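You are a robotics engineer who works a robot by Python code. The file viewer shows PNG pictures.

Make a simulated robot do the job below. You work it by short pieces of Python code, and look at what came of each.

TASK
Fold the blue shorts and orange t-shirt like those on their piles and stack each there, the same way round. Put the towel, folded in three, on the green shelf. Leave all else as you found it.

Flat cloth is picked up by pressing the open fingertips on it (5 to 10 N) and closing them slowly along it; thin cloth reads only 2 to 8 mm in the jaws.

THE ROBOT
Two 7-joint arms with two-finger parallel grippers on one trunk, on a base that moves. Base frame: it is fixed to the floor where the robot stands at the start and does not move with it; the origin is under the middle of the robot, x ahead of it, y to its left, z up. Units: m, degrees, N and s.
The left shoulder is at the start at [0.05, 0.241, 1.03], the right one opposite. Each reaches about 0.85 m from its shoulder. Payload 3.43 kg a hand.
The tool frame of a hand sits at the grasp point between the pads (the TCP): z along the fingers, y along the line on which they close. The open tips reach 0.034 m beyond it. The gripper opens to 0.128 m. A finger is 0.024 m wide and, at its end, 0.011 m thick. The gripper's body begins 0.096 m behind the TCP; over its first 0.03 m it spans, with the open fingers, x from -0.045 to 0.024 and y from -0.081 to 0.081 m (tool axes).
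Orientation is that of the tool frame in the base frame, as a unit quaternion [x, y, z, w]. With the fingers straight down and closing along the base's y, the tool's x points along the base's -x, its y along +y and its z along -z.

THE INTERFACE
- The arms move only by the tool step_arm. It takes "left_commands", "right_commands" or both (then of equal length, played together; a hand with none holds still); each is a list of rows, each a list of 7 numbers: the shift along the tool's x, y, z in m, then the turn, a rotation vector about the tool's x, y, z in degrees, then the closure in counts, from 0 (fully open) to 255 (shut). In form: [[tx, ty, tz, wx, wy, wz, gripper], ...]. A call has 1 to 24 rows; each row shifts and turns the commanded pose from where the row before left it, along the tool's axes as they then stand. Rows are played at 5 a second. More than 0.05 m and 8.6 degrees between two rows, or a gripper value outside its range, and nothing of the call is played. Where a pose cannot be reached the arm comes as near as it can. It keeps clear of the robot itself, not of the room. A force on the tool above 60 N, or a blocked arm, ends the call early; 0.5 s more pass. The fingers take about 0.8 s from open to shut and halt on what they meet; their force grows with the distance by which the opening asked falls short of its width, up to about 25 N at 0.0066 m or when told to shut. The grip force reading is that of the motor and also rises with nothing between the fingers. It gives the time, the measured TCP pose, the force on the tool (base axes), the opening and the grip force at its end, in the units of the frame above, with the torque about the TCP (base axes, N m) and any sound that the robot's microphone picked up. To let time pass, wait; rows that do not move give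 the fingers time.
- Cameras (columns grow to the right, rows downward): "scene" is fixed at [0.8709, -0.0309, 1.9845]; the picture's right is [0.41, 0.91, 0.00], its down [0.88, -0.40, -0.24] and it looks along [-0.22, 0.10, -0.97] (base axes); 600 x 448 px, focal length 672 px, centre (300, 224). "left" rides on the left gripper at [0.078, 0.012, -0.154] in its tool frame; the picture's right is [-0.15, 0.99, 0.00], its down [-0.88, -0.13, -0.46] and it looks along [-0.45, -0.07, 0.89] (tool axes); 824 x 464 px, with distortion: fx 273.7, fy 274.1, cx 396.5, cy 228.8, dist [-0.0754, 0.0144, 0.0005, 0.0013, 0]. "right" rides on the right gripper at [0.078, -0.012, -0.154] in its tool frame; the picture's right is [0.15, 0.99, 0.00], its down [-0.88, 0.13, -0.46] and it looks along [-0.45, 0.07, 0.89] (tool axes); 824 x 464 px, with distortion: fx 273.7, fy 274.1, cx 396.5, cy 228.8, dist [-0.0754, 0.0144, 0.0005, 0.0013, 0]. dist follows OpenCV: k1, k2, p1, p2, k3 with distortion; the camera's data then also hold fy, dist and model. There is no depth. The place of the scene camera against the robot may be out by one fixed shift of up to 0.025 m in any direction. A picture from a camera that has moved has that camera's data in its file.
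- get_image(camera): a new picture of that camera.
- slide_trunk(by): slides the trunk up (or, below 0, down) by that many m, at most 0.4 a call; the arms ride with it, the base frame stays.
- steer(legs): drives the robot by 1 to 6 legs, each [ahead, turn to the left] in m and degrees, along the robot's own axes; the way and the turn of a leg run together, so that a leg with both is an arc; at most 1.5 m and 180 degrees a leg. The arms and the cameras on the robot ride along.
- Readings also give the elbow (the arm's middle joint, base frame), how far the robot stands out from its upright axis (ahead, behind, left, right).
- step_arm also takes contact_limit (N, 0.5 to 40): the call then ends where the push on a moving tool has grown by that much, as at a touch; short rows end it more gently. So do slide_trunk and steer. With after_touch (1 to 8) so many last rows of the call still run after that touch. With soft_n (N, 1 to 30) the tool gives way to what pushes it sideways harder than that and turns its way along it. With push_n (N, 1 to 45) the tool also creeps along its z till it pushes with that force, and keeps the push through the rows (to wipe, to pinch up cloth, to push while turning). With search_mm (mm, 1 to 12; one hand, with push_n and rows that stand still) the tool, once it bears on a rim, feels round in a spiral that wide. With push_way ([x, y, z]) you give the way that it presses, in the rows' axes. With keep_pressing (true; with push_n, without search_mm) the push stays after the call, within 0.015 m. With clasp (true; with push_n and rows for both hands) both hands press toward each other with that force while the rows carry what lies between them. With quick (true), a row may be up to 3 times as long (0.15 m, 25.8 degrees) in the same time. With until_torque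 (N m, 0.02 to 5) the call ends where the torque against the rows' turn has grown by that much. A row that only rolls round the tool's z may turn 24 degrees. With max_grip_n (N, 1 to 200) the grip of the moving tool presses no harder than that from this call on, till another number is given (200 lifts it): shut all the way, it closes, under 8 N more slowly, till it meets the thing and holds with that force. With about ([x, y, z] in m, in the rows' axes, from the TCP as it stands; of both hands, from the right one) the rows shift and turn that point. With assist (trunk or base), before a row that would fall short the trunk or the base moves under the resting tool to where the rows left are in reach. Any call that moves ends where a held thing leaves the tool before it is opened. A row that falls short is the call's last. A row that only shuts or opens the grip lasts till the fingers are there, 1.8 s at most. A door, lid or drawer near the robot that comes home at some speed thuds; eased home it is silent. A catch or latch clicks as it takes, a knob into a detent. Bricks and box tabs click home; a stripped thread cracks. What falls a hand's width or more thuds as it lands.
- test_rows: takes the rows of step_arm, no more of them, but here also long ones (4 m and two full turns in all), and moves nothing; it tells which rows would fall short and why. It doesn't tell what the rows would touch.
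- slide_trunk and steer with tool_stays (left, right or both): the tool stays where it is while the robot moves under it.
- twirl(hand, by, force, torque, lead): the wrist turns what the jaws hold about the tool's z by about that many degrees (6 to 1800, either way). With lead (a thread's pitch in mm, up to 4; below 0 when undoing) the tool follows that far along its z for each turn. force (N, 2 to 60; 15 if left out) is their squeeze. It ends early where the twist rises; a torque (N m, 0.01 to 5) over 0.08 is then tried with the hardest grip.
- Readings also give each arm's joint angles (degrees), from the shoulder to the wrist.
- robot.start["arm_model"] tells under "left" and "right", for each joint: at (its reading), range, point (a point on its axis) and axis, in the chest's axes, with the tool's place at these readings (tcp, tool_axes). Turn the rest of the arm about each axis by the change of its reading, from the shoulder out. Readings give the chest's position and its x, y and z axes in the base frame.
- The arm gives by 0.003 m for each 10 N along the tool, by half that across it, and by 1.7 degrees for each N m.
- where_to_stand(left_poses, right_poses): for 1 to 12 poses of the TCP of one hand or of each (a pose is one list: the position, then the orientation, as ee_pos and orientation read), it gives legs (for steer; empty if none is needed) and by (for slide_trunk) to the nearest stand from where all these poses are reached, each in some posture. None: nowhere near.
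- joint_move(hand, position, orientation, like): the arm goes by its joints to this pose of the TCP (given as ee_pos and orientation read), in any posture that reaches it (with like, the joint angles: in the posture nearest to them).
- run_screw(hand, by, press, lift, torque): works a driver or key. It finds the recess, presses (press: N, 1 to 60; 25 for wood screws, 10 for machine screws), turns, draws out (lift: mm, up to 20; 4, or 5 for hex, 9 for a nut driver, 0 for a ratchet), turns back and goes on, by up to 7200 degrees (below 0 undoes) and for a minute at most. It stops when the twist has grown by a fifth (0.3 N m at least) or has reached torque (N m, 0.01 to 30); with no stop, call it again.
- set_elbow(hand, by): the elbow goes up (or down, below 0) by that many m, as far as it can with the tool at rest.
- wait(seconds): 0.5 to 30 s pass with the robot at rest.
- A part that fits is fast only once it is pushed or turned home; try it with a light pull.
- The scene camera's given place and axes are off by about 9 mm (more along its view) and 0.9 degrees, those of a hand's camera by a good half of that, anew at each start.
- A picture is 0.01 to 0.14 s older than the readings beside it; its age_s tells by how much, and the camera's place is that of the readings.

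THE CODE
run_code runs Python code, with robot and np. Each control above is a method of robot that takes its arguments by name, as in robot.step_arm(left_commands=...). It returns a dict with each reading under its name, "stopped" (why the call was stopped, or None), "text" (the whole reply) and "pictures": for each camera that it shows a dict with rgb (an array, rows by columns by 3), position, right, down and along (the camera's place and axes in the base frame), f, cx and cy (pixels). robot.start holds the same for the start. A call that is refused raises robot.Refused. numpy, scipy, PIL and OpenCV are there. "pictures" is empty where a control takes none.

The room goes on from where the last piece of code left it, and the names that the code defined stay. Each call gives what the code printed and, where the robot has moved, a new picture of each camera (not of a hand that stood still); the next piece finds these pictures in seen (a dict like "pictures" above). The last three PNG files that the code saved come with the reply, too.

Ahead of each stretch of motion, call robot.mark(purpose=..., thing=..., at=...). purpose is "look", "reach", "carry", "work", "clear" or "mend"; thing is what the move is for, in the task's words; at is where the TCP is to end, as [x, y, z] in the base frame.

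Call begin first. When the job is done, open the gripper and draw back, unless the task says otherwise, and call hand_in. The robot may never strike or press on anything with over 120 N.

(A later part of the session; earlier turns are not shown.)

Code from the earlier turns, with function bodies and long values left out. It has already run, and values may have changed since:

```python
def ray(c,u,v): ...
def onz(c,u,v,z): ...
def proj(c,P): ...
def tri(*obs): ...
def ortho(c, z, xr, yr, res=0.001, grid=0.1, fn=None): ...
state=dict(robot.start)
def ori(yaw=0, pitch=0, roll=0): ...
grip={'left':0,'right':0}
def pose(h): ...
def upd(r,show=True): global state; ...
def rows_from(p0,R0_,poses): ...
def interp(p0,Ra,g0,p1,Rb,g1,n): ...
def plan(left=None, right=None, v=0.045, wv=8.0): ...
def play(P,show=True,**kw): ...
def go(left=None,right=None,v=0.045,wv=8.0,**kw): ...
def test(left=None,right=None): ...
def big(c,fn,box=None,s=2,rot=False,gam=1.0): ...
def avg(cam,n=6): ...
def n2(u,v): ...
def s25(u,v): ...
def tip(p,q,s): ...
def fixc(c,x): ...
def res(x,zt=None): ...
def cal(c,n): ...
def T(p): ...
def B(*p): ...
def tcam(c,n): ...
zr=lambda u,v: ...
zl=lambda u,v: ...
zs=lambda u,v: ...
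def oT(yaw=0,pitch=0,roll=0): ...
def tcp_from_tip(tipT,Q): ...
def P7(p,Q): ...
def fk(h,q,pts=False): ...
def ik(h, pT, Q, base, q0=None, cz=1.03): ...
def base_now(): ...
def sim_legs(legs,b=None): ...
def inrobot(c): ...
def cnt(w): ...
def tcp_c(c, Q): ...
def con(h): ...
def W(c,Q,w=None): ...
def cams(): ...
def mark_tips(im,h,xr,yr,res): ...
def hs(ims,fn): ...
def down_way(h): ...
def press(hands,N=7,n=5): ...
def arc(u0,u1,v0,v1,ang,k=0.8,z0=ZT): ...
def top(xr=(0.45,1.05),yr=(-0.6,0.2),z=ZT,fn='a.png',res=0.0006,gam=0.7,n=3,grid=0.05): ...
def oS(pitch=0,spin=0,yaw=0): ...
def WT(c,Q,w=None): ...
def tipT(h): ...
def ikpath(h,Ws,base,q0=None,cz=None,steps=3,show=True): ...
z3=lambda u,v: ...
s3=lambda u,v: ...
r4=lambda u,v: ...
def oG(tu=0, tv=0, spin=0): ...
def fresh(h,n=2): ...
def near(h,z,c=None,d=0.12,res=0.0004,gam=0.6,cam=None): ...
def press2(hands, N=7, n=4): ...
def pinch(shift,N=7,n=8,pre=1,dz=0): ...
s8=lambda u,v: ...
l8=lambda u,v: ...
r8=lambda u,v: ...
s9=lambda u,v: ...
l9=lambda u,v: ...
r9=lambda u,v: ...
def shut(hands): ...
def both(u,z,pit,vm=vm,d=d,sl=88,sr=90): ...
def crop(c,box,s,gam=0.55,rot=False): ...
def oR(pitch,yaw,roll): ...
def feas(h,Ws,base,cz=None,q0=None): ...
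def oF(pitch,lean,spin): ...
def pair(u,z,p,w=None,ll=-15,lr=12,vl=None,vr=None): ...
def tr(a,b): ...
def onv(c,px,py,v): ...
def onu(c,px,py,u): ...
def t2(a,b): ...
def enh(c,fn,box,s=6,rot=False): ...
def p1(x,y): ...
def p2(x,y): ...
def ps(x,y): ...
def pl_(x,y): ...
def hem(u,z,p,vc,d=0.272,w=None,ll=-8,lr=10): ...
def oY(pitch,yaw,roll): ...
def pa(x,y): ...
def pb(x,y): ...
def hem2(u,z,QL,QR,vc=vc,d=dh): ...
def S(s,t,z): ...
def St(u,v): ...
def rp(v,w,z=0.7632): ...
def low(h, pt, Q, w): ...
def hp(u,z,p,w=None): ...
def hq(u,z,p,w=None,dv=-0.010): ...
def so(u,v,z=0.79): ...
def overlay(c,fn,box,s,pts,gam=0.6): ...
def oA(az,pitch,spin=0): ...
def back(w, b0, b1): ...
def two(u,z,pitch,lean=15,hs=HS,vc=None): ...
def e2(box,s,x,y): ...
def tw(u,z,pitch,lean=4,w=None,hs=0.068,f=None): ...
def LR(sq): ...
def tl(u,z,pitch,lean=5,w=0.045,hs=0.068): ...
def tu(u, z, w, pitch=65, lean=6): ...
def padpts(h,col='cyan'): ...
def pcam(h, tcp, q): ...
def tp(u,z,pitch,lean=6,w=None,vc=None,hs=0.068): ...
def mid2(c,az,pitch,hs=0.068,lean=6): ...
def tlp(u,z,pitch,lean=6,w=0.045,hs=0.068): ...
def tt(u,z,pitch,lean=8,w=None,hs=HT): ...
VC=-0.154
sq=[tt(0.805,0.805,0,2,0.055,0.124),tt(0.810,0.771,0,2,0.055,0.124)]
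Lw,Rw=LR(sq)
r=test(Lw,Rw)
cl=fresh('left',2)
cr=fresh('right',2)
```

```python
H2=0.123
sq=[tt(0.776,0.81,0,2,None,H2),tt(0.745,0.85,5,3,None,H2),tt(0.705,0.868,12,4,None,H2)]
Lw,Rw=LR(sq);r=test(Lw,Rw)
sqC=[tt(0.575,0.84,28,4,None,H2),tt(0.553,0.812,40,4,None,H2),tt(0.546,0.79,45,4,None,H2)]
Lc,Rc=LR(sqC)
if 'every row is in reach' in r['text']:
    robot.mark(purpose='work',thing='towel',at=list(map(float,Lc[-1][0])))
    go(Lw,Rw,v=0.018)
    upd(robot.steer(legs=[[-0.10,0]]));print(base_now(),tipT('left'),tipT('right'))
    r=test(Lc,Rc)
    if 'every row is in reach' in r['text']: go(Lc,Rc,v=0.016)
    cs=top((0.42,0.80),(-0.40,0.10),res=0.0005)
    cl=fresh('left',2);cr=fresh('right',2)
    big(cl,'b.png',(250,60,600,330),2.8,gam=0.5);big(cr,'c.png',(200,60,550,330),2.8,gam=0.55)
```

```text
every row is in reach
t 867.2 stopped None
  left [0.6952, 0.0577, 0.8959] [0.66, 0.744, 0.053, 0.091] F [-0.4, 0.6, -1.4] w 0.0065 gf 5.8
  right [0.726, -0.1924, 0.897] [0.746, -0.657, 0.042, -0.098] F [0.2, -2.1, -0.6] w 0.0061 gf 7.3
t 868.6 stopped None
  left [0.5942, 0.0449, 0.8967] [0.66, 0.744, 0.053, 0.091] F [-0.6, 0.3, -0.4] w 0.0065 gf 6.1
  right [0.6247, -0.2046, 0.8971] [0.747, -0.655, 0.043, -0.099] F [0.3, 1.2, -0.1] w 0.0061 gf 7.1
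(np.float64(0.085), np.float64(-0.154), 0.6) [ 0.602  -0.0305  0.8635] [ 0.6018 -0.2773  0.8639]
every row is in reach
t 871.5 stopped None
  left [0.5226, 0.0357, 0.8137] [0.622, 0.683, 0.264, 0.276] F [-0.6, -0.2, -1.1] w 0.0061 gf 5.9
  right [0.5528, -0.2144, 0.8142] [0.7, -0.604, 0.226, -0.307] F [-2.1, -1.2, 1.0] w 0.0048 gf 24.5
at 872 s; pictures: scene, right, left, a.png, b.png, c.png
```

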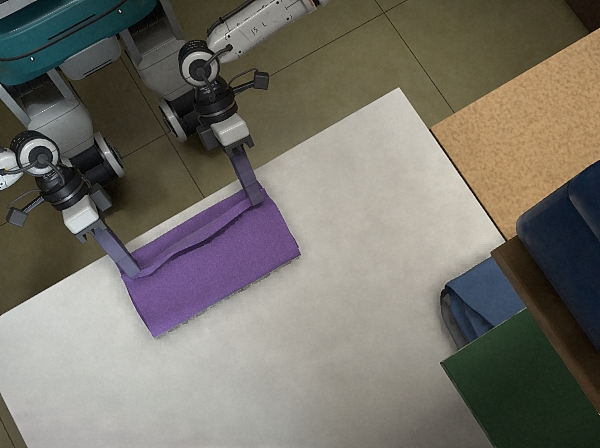

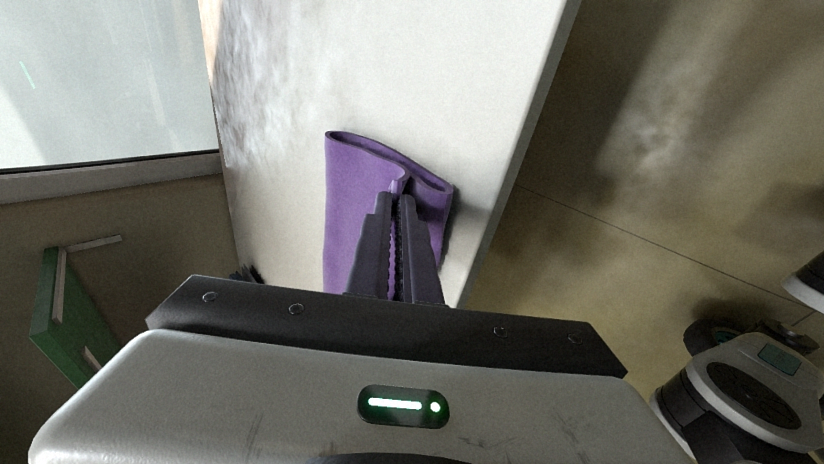

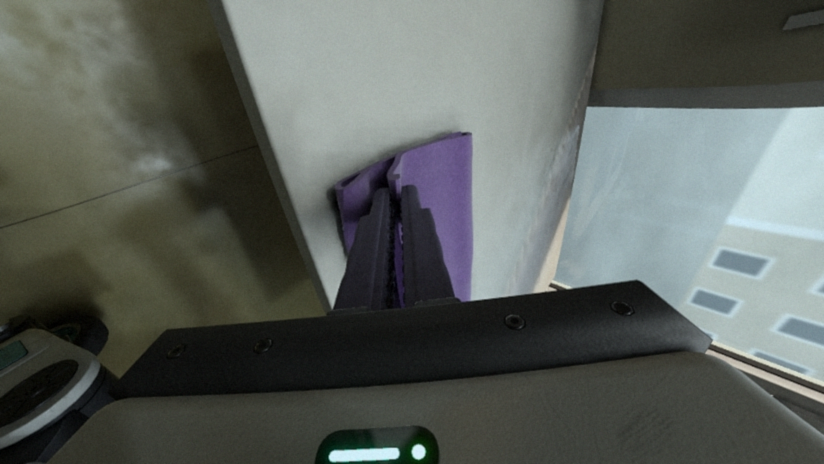

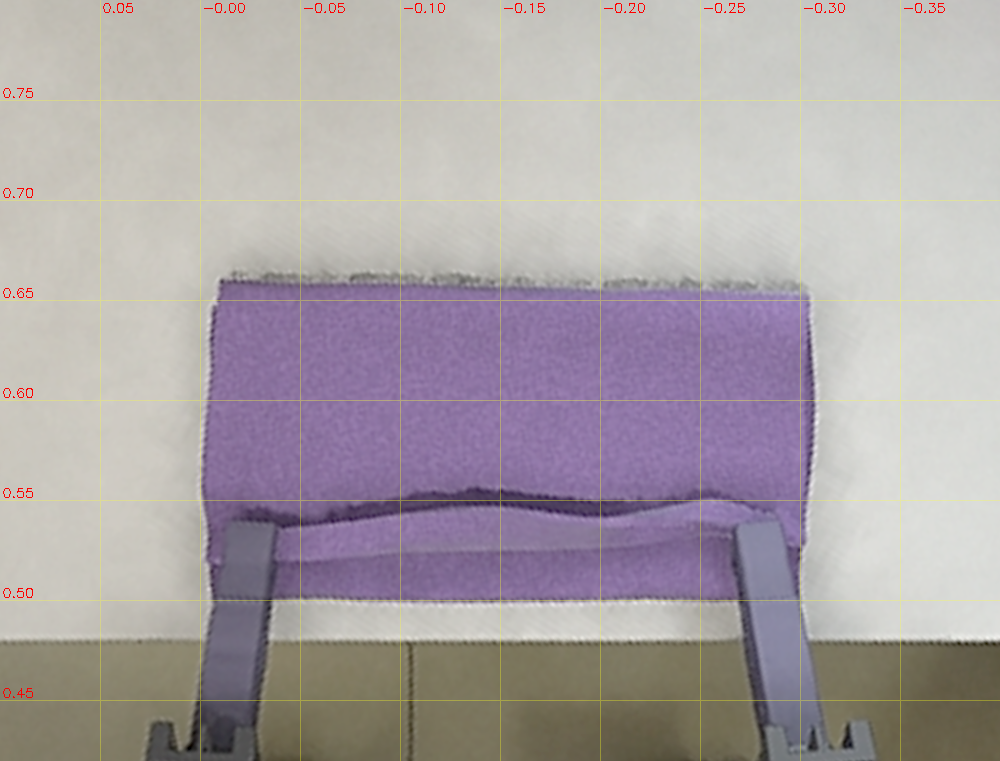

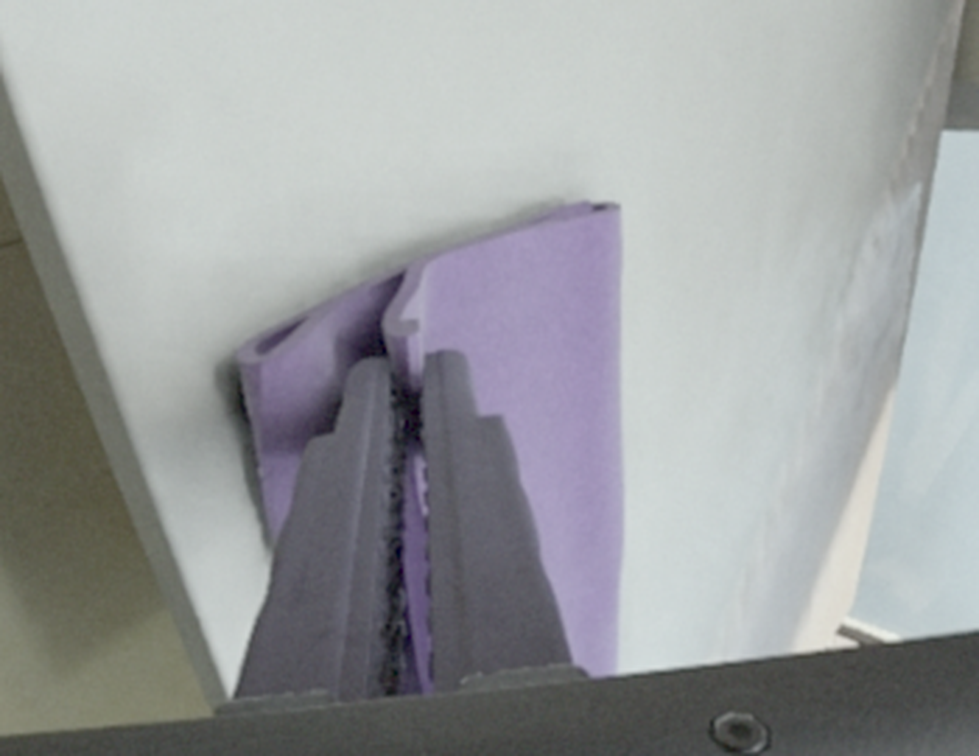

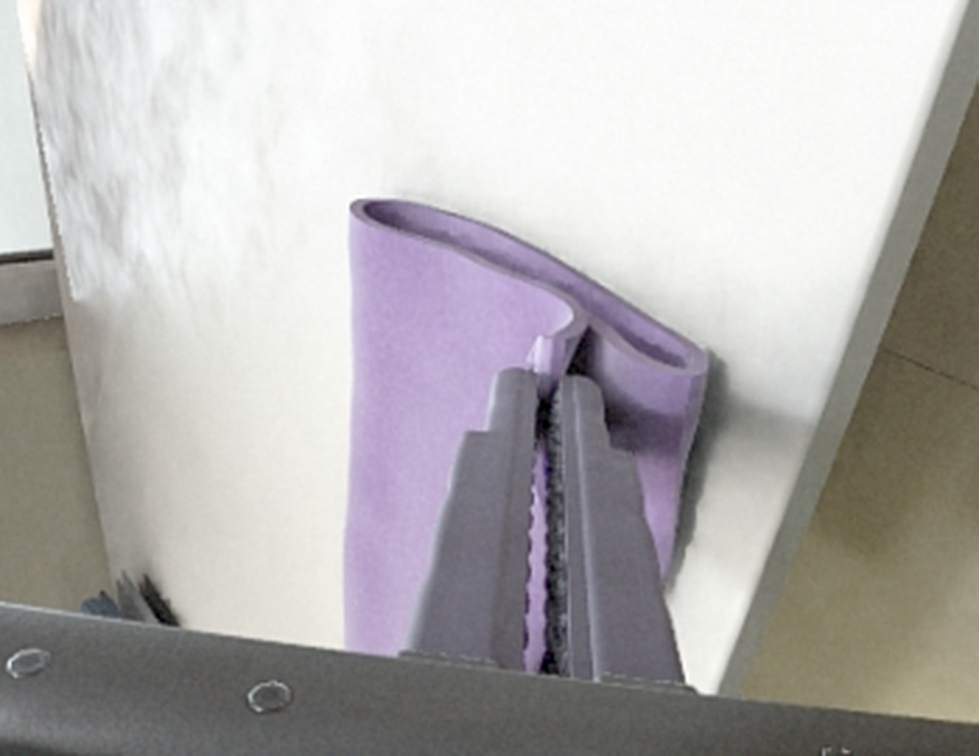

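```python
sq=[tt(0.547,0.7755,42,4,None,H2),tt(0.499,0.7755,42,4,None,H2)]
Lw,Rw=LR(sq);r=test(Lw,Rw)
if 'every row is in reach' in r['text']:
    robot.mark(purpose='carry',thing='towel',at=list(map(float,Lw[-1][0])))
    go(Lw[:1],Rw[:1],v=0.005)
    print(state['left_wrist_force'],state['right_wrist_force'],tipT('left'),tipT('right'))
    cl=fresh('left',2);cr=fresh('right',2)
    big(cl,'b.png',(250,60,600,330),2.8,gam=0.5);big(cr,'c.png',(200,60,550,330),2.8,gam=0.55)
```

```text
every row is in reach
t 872.7 stopped None
  left [0.5237, 0.0356, 0.8021] [0.627, 0.69, 0.249, 0.263] F [-1.6, -0.4, 1.9] w 0.0061 gf 5.8
  right [0.554, -0.212, 0.8024] [0.705, -0.606, 0.22, -0.294] F [-1.7, -3.9, 6.3] w 0.0048 gf 25.1
[-1.6, -0.4, 1.9] [-1.7, -3.9, 6.3] [ 0.5469 -0.0312  0.777 ] [ 0.547  -0.2761  0.7776]
at 873 s; pictures: scene, right, left, b.png, c.png
```

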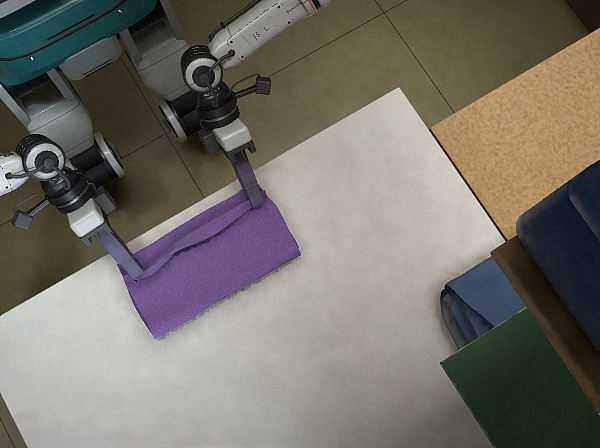

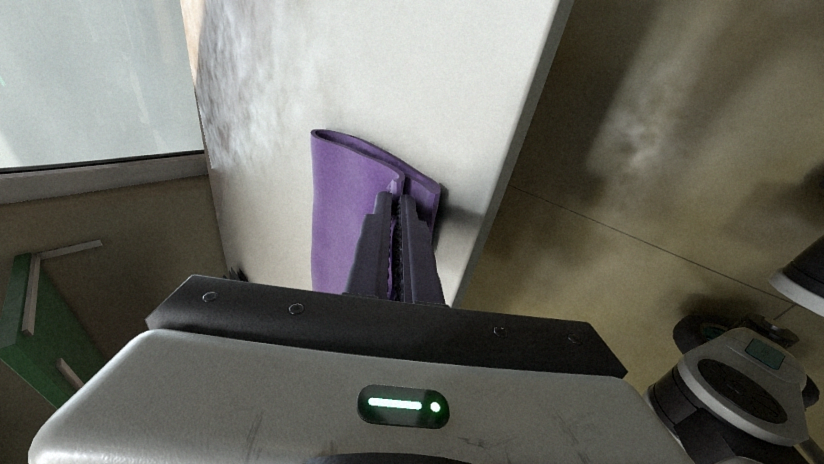

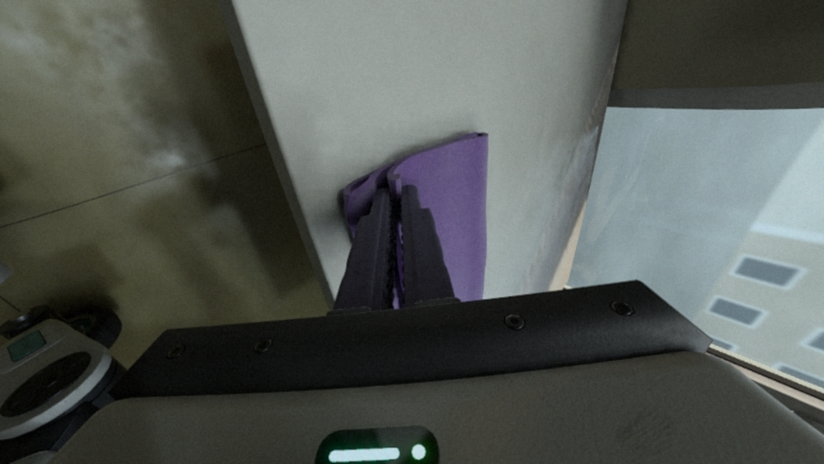

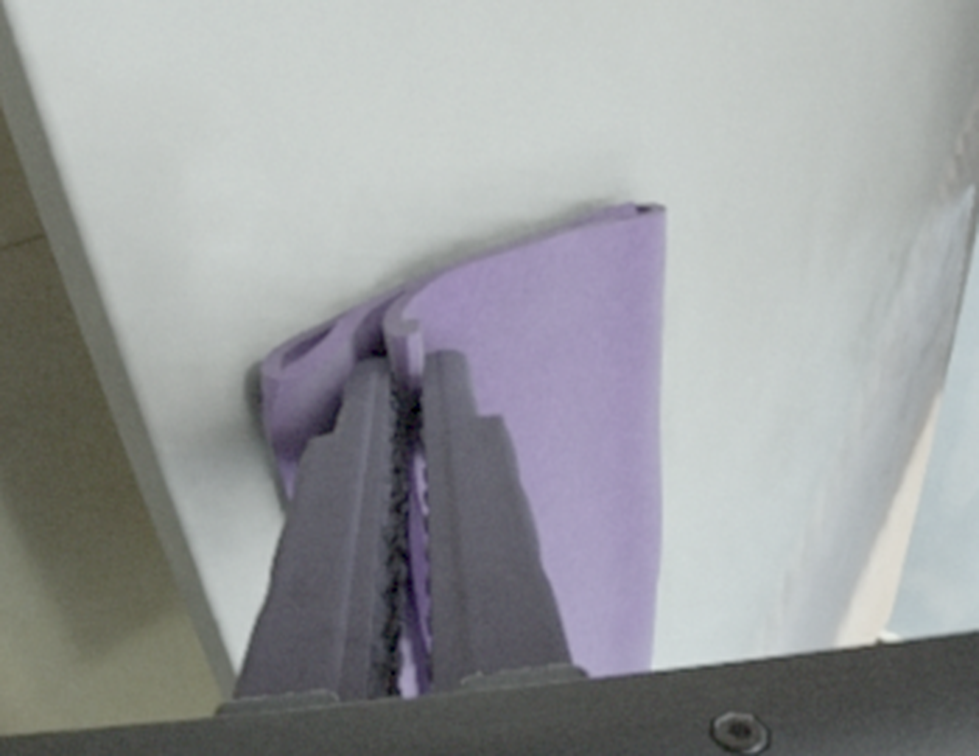

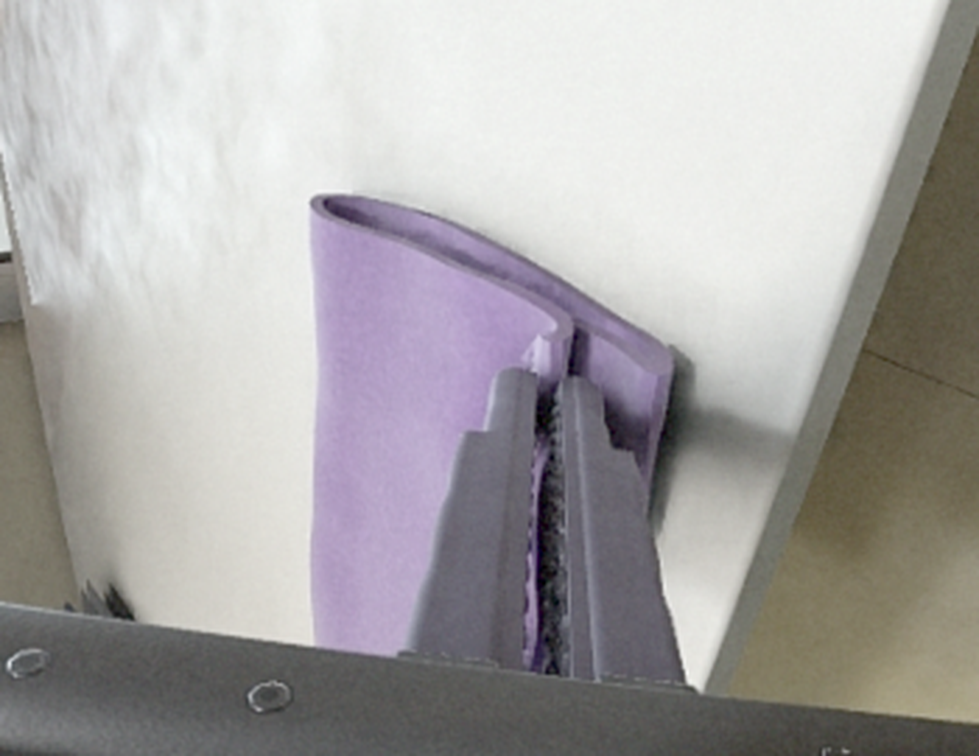

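```python
Lw=[WT(tipT('left')+[-0.048,0,0],pose('left')[1])];Rw=[WT(tipT('right')+[-0.048,0,0.0005],pose('right')[1])]
go(Lw,Rw,v=0.008)
cs=top((0.38,0.76),(-0.40,0.10),res=0.0005)
print(tipT('left'),tipT('right'))
```

```text
t 874.6 stopped None
  left [0.4764, 0.0302, 0.8016] [0.625, 0.691, 0.246, 0.267] F [0.4, -1.1, 1.8] w 0.0048 gf 24.9
  right [0.5081, -0.2184, 0.8029] [0.705, -0.606, 0.219, -0.295] F [-0.6, -2.8, 3.1] w 0.0048 gf 24.7
[ 0.4994 -0.031   0.7766] [ 0.5006 -0.2767  0.7781]
at 875 s; pictures: scene, right, left, a.png
```

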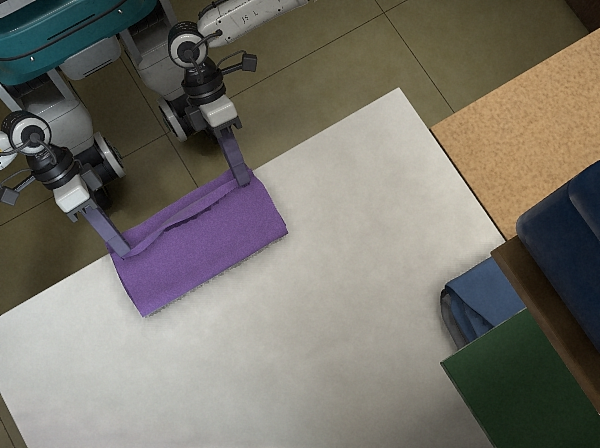

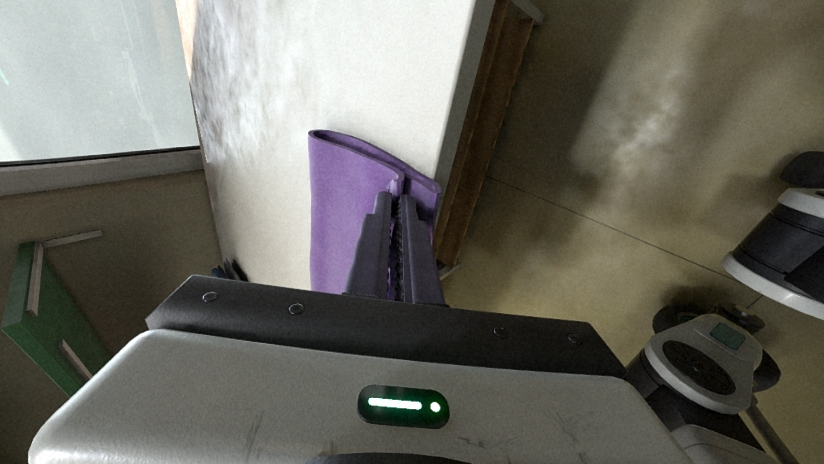

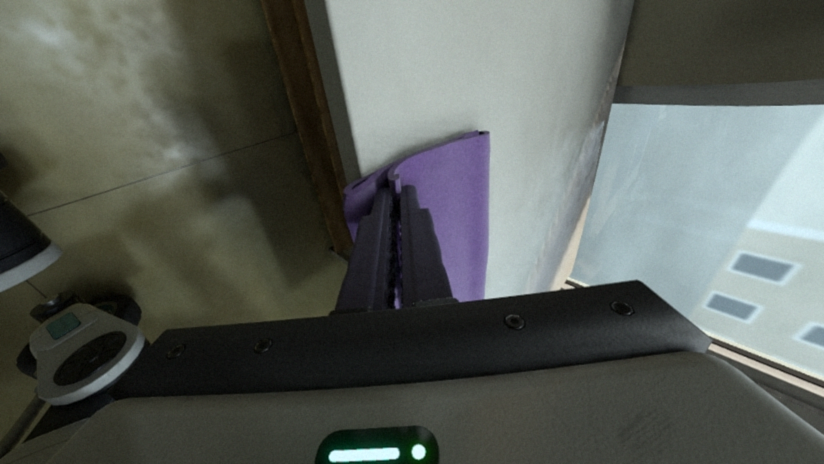

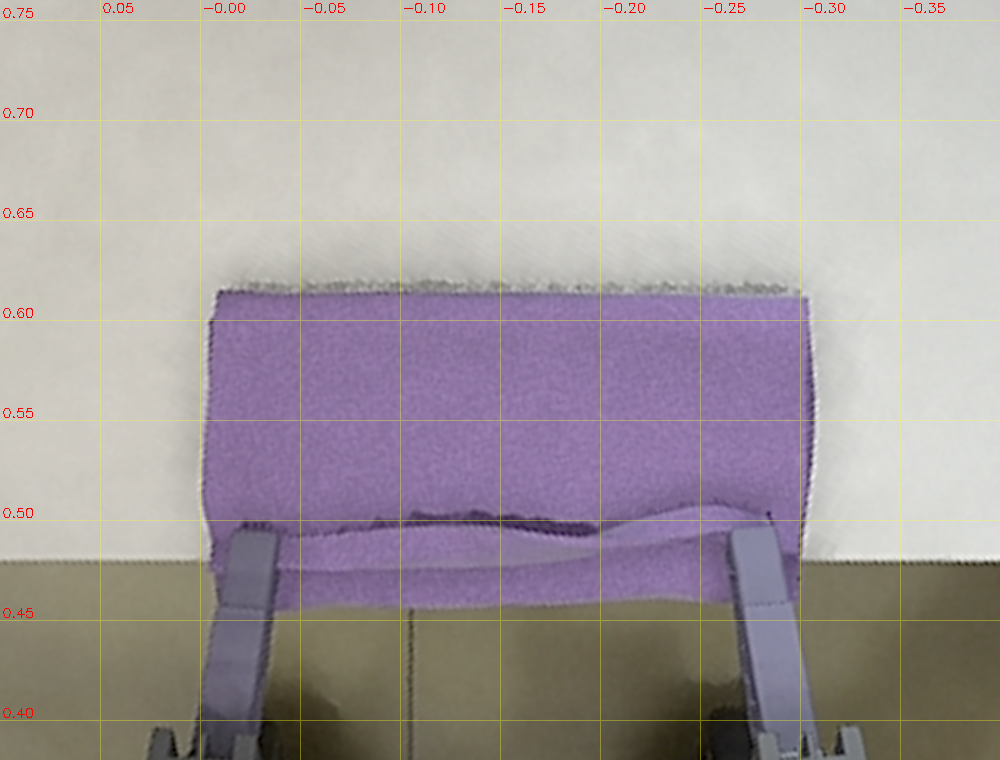

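```python
Lw,Rw=LR([tl(0.496,0.787,42,4,0.006,H2),tl(0.495,0.787,42,4,0.03,H2)])
Lw[0]=(Lw[0][0],Lw[0][1],255);Rw[0]=(Rw[0][0],Rw[0][1],255)
robot.mark(purpose='clear',thing='towel',at=list(map(float,B(0.40,VC+H2,0.82))))
go(Lw,Rw,v=[0.006,0.003])
upd(robot.steer(legs=[[-0.09,0]]));print(base_now(),tipT('left'),tipT('right'))
cs=top((0.38,0.76),(-0.40,0.10),res=0.0005)
cl=fresh('left',2);cr=fresh('right',2)
big(cl,'b.png',(300,80,560,300),4,gam=0.5);big(cr,'c.png',(240,80,500,300),4,gam=0.55)
```

```text
t 876.9 stopped None
  left [0.4831, 0.0306, 0.8214] [0.63, 0.691, 0.246, 0.257] F [0.8, -0.6, -1.1] w 0.0299 gf 0.1
  right [0.5129, -0.2188, 0.8203] [0.709, -0.61, 0.21, -0.286] F [-2.0, -1.9, -0.3] w 0.0296 gf 0.0
t 878.3 stopped None
  left [0.3956, 0.0159, 0.8215] [0.631, 0.688, 0.247, 0.259] F [-1.2, -0.4, -1.2] w 0.0299 gf 0.0
  right [0.4244, -0.2328, 0.8204] [0.706, -0.612, 0.211, -0.286] F [-0.9, -2.5, -0.1] w 0.0296 gf 0.1
(np.float64(-0.004), np.float64(-0.156), 0.4) [ 0.4172 -0.0351  0.7962] [ 0.4152 -0.2808  0.795 ]
at 878 s; pictures: scene, right, left, a.png, b.png, c.png
```

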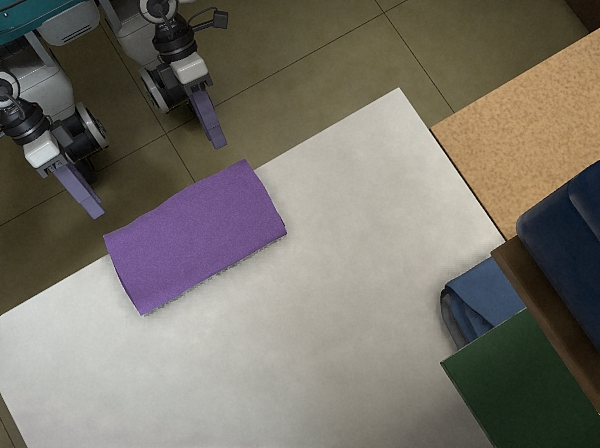

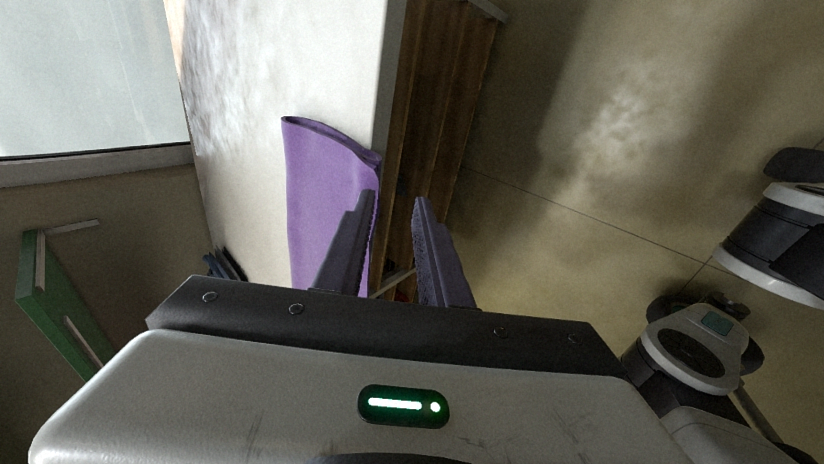

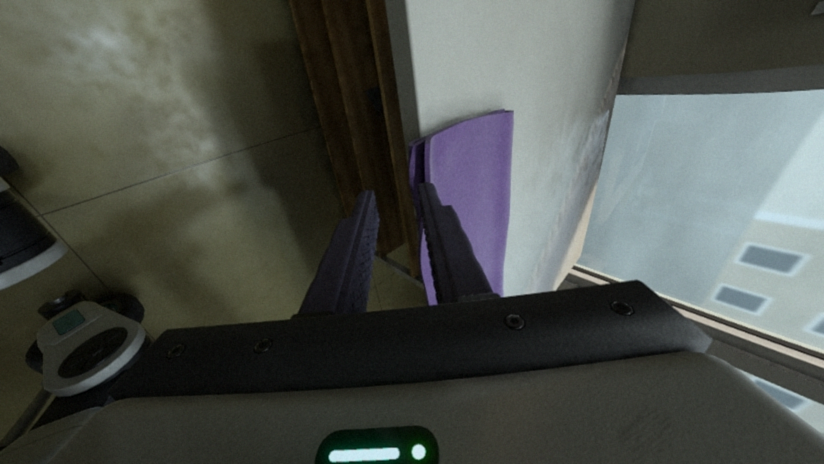

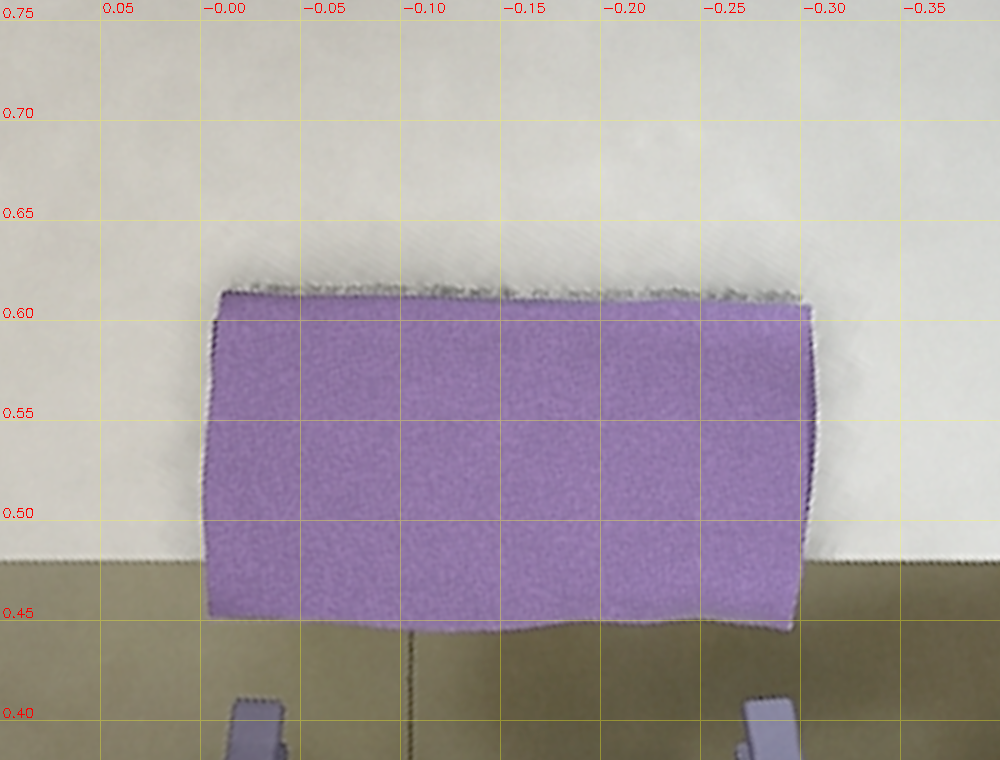

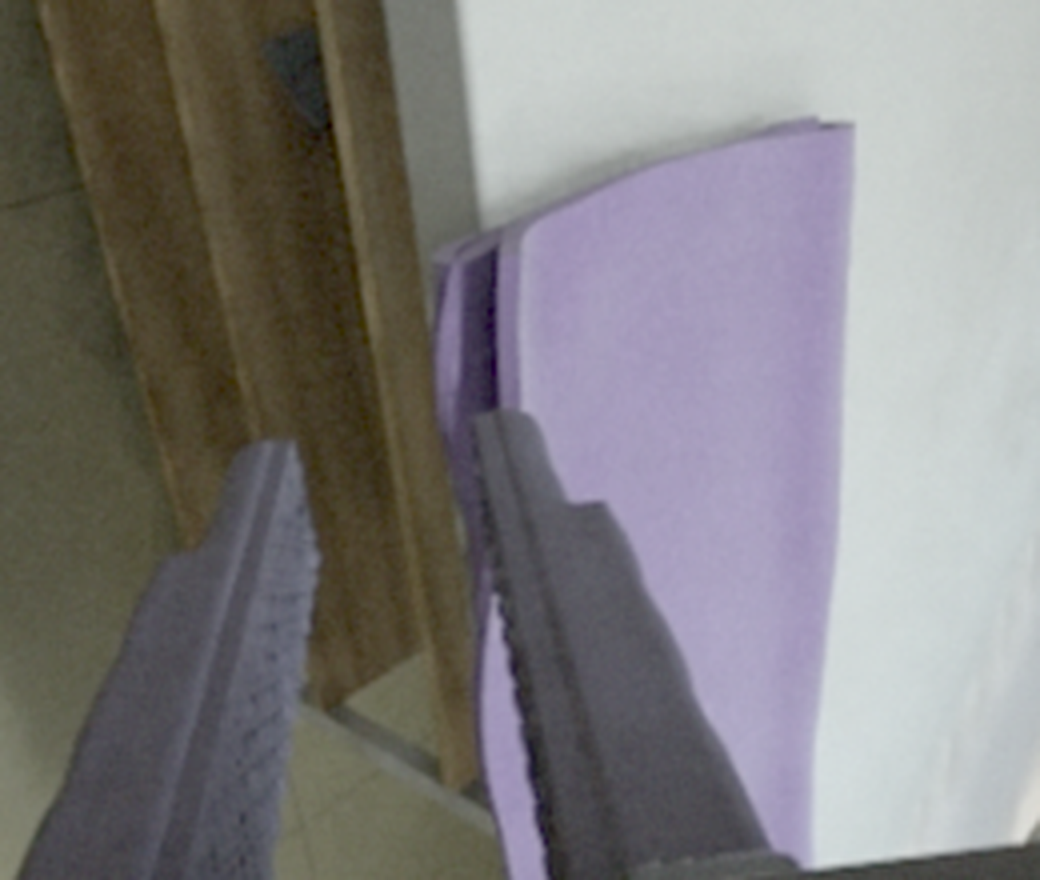

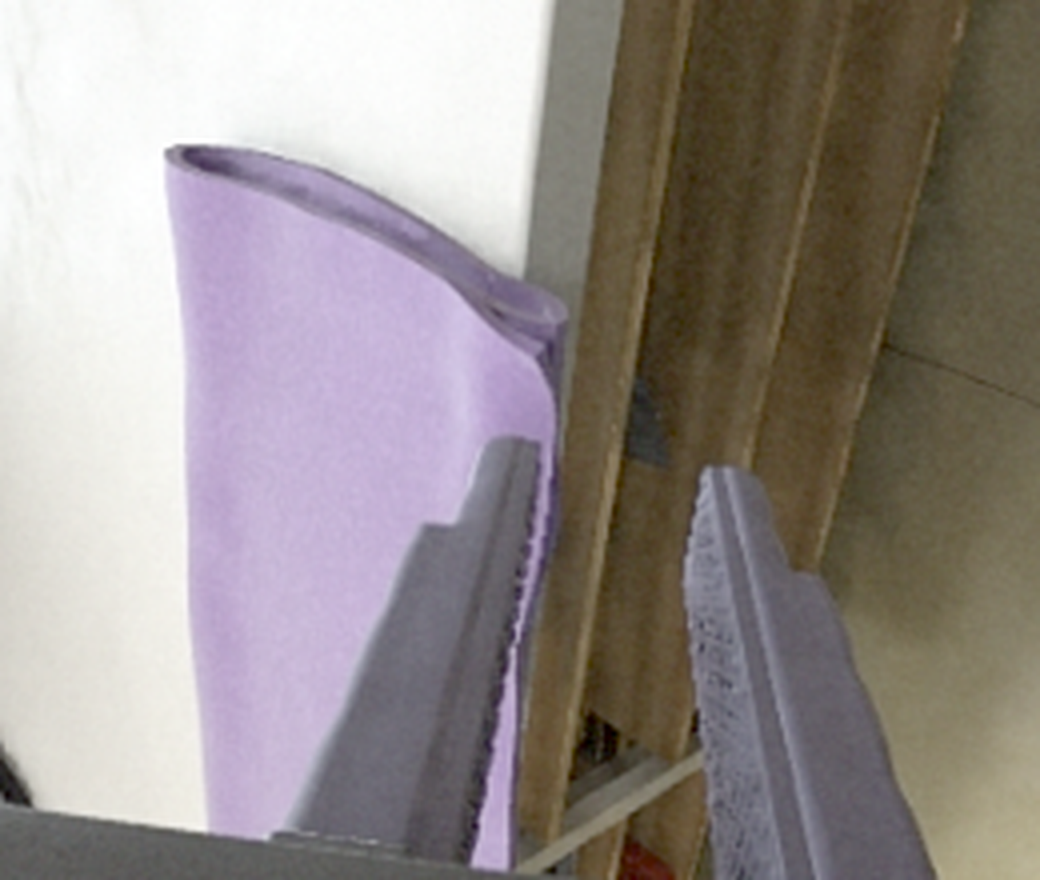

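```python
H3=0.115;VC=-0.153
sq=[tl(0.43,0.742,62,5,0.06,H3),tl(0.474,0.742,65,5,0.06,H3),tl(0.478,0.761,65,5,0.04,H3)]
Lw,Rw=LR(sq);r=test(Lw,Rw)
if 'every row is in reach' in r['text']:
    robot.mark(purpose='reach',thing='towel',at=list(map(float,Lw[-1][0])))
    go(Lw,Rw,v=[0.02,0.014,0.006])
    cl=fresh('left',2);cr=fresh('right',2)
    big(cl,'b.png',(300,100,500,280),5,gam=0.5);big(cr,'c.png',(300,100,500,280),5,gam=0.55)
```

```text
every row is in reach
t 880.4 stopped None
  left [0.457, 0.021, 0.7936] [0.576, 0.616, 0.375, 0.385] F [-1.1, -0.6, -1.9] w 0.0401 gf 0.0
  right [0.486, -0.2128, 0.7934] [0.647, -0.542, 0.326, -0.426] F [-0.7, -3.9, -0.2] w 0.0398 gf 0.1
at 880 s; pictures: scene, right, left, b.png, c.png
```

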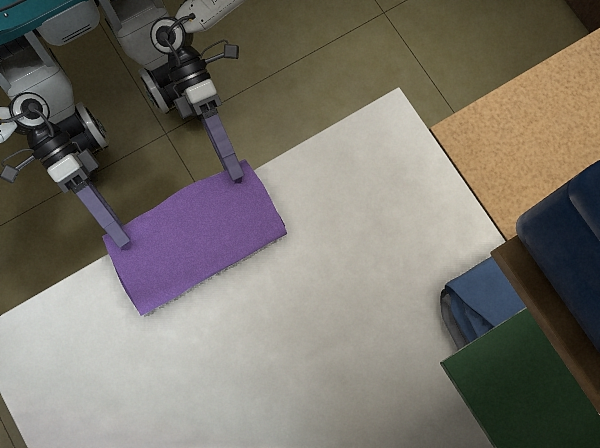

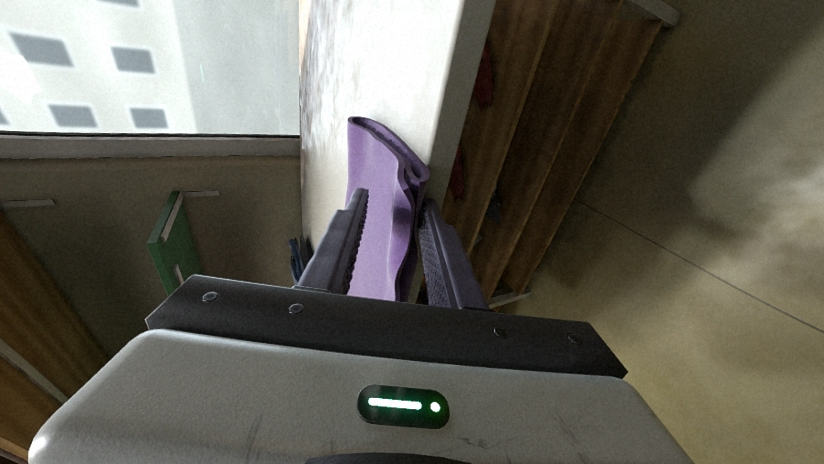

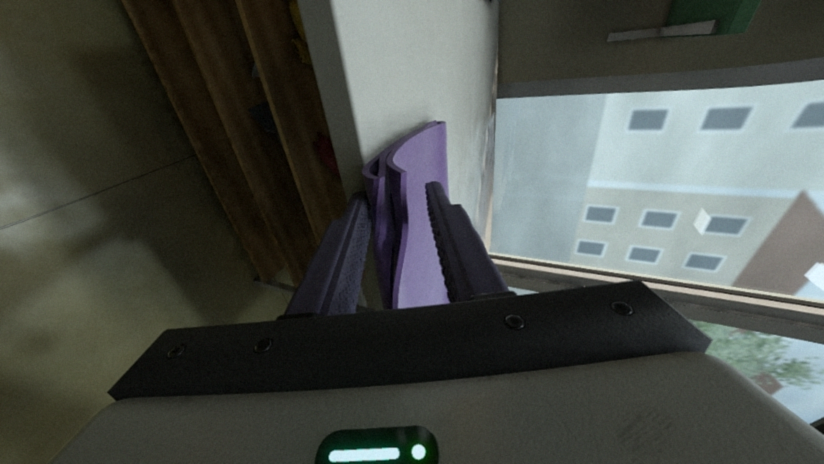

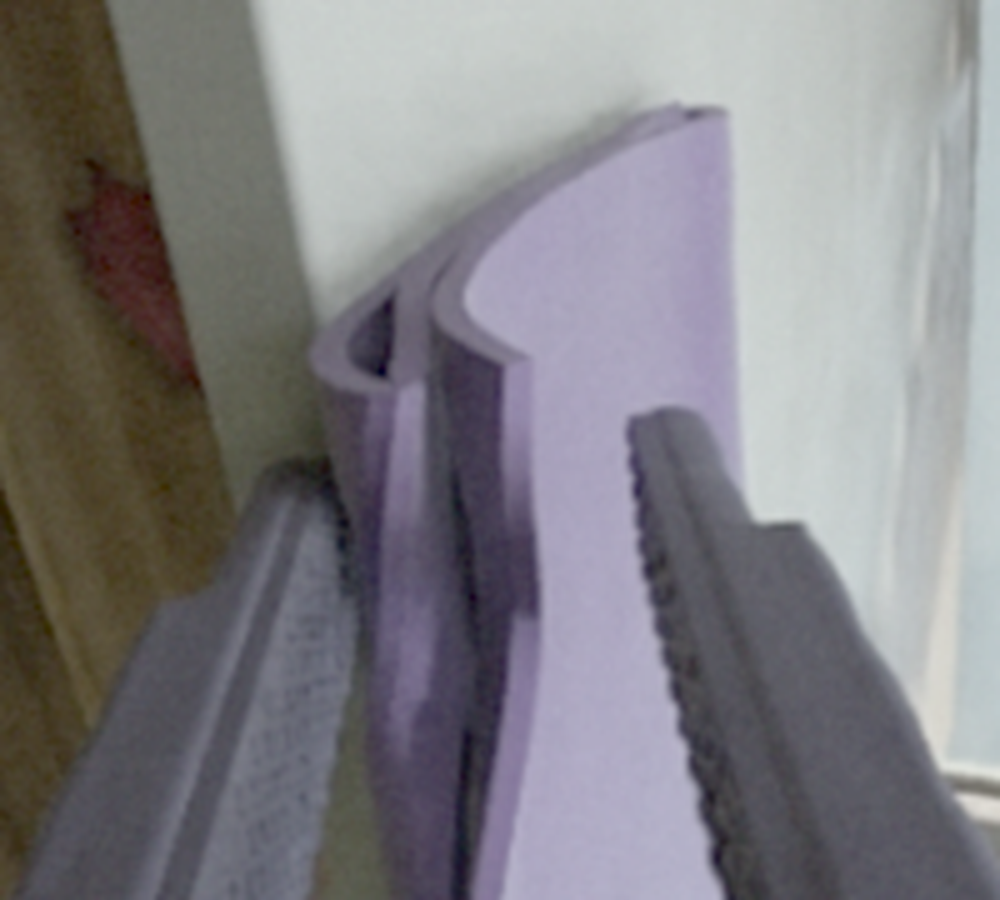

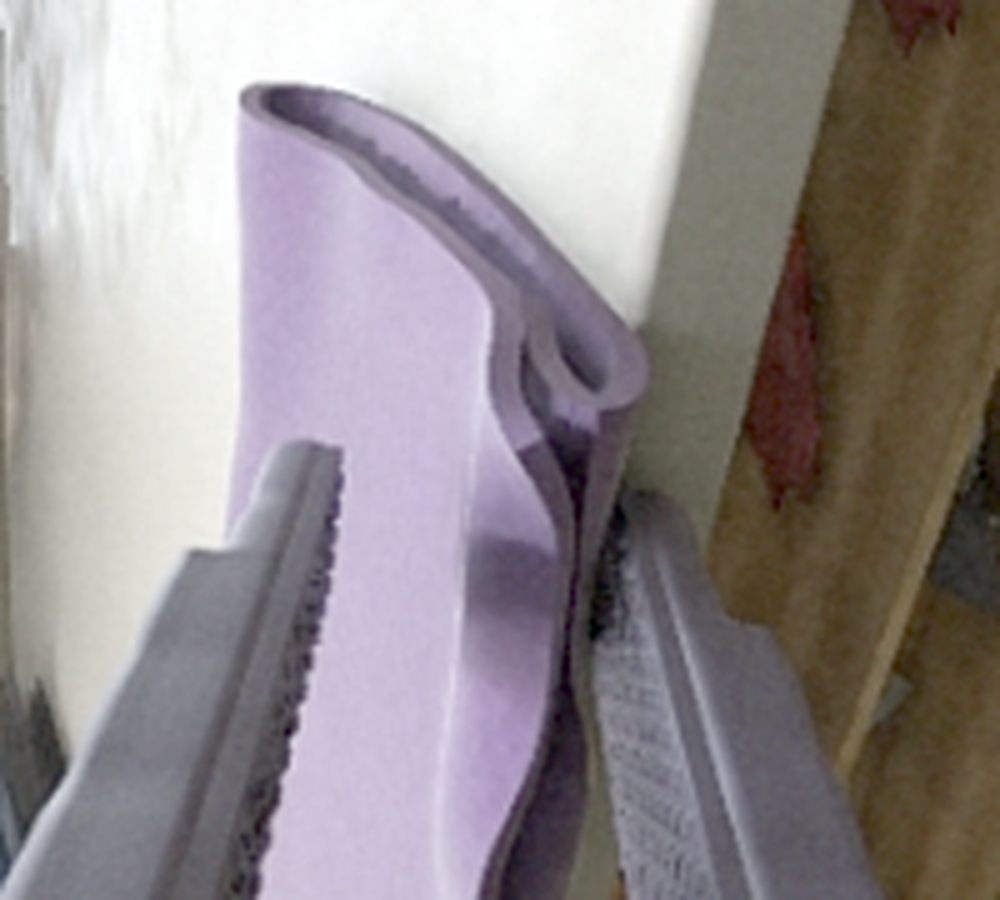

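```python
print(VC,H3,base_now(),grip)
print(tipT('left'),tipT('right'))
```

```text
-0.153 0.115 (np.float64(-0.005), np.float64(-0.156), 0.4) {'left': 175, 'right': 175}
[ 0.4868 -0.0383  0.7792] [ 0.4869 -0.2678  0.779 ]
at 880 s; pictures: none, as the robot has not moved
```

```python
cl=fresh('left');cr=fresh('right')
big(cl,'l.png',s=1.5,gam=0.8);big(cr,'r.png',s=1.5,gam=0.8)
c=top(xr=(0.35,0.85),yr=(-0.45,0.15),res=0.0007)
```

```text
at 880 s; pictures: l.png, r.png, a.png
```

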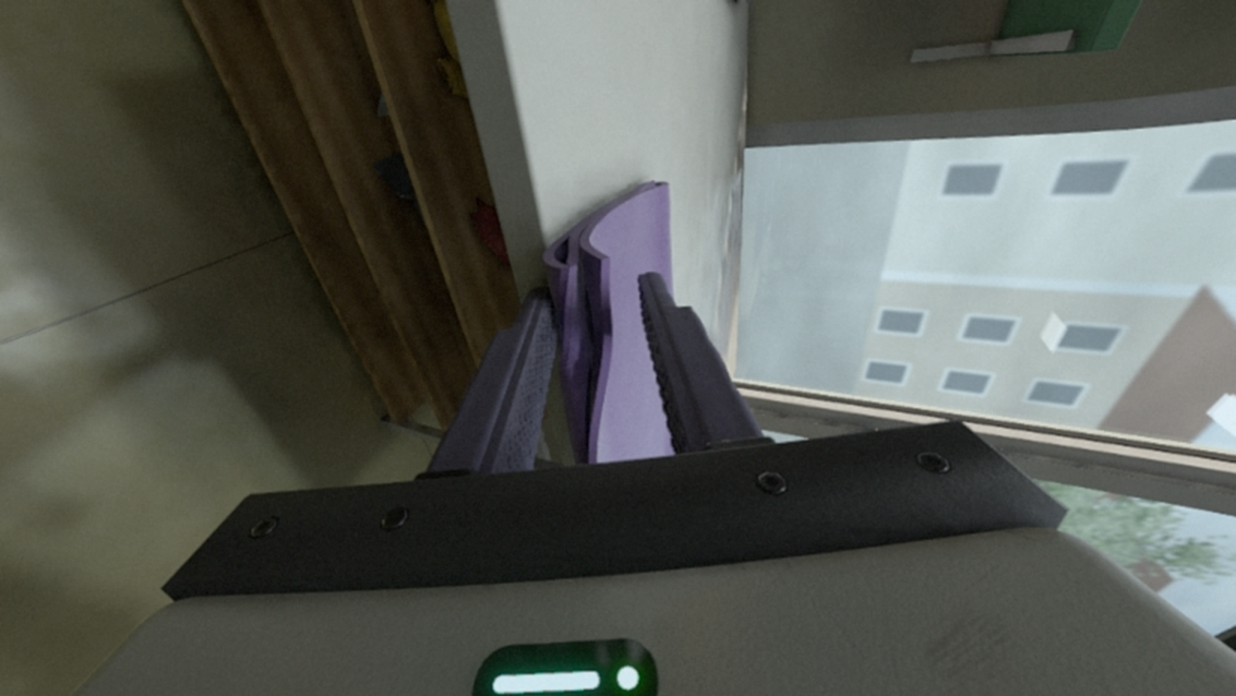

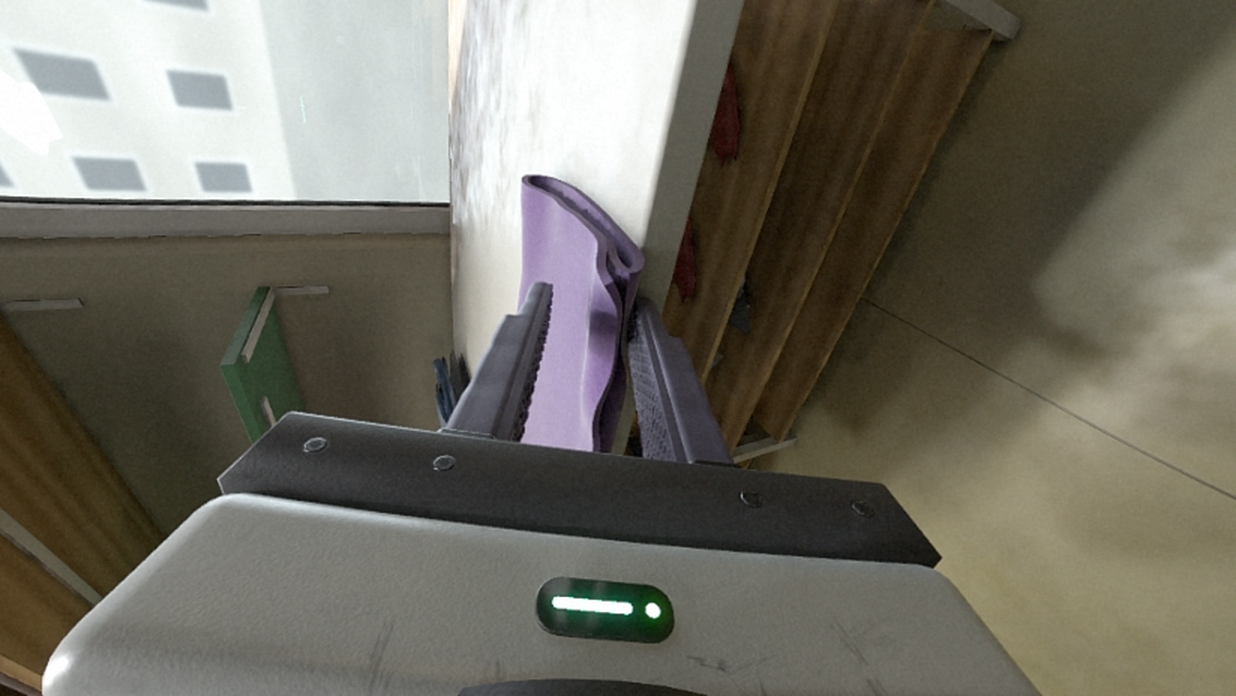

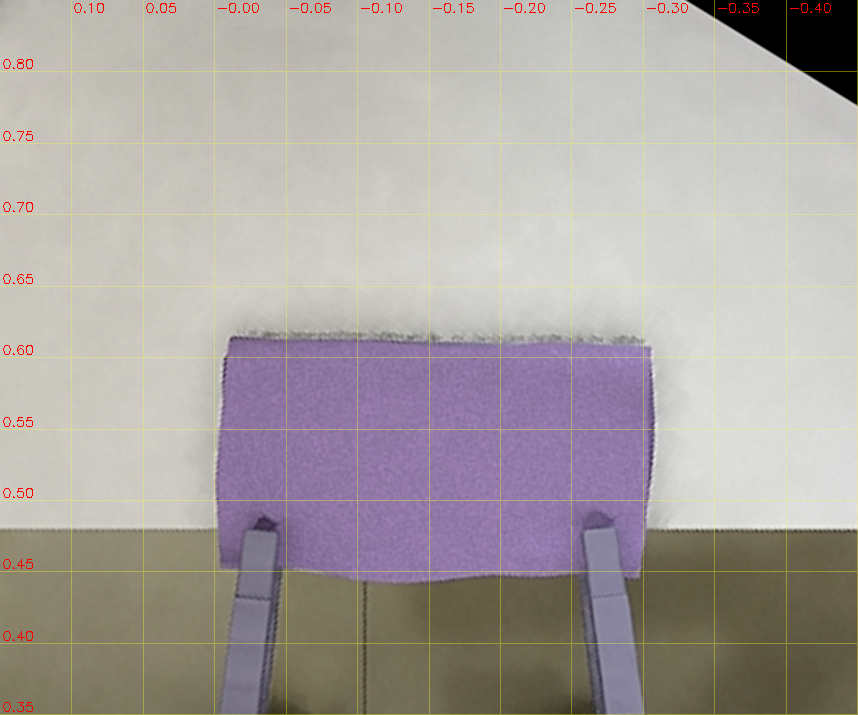

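```python
w=tl(0.4785,0.764,65,5,0.012,H3)
robot.mark(purpose='reach',thing='towel',at=list(map(float,w[0][0])))
go(*LR([w]),v=0.004)
shut(['left','right'])
print(tipT('left'),tipT('right'))
```

```text
t 881.5 stopped None
  left [0.4508, 0.0201, 0.7835] [0.574, 0.616, 0.381, 0.382] F [1.2, -0.4, -1.4] w 0.0126 gf 1.6
  right [0.4798, -0.2136, 0.7837] [0.647, -0.54, 0.33, -0.426] F [-0.9, -1.6, 0.2] w 0.0122 gf 1.5
t 882.6 stopped None
  left [0.4508, 0.02, 0.7838] [0.574, 0.616, 0.381, 0.382] F [1.5, -0.4, -0.9] w 0.0078 gf 20.3
  right [0.4798, -0.2135, 0.7838] [0.646, -0.54, 0.329, -0.426] F [-0.8, -1.5, 0.3] w 0.0082 gf 14.4
[ 0.4806 -0.0381  0.7696] [ 0.4807 -0.2678  0.7695]
at 883 s; pictures: scene, right, left
```

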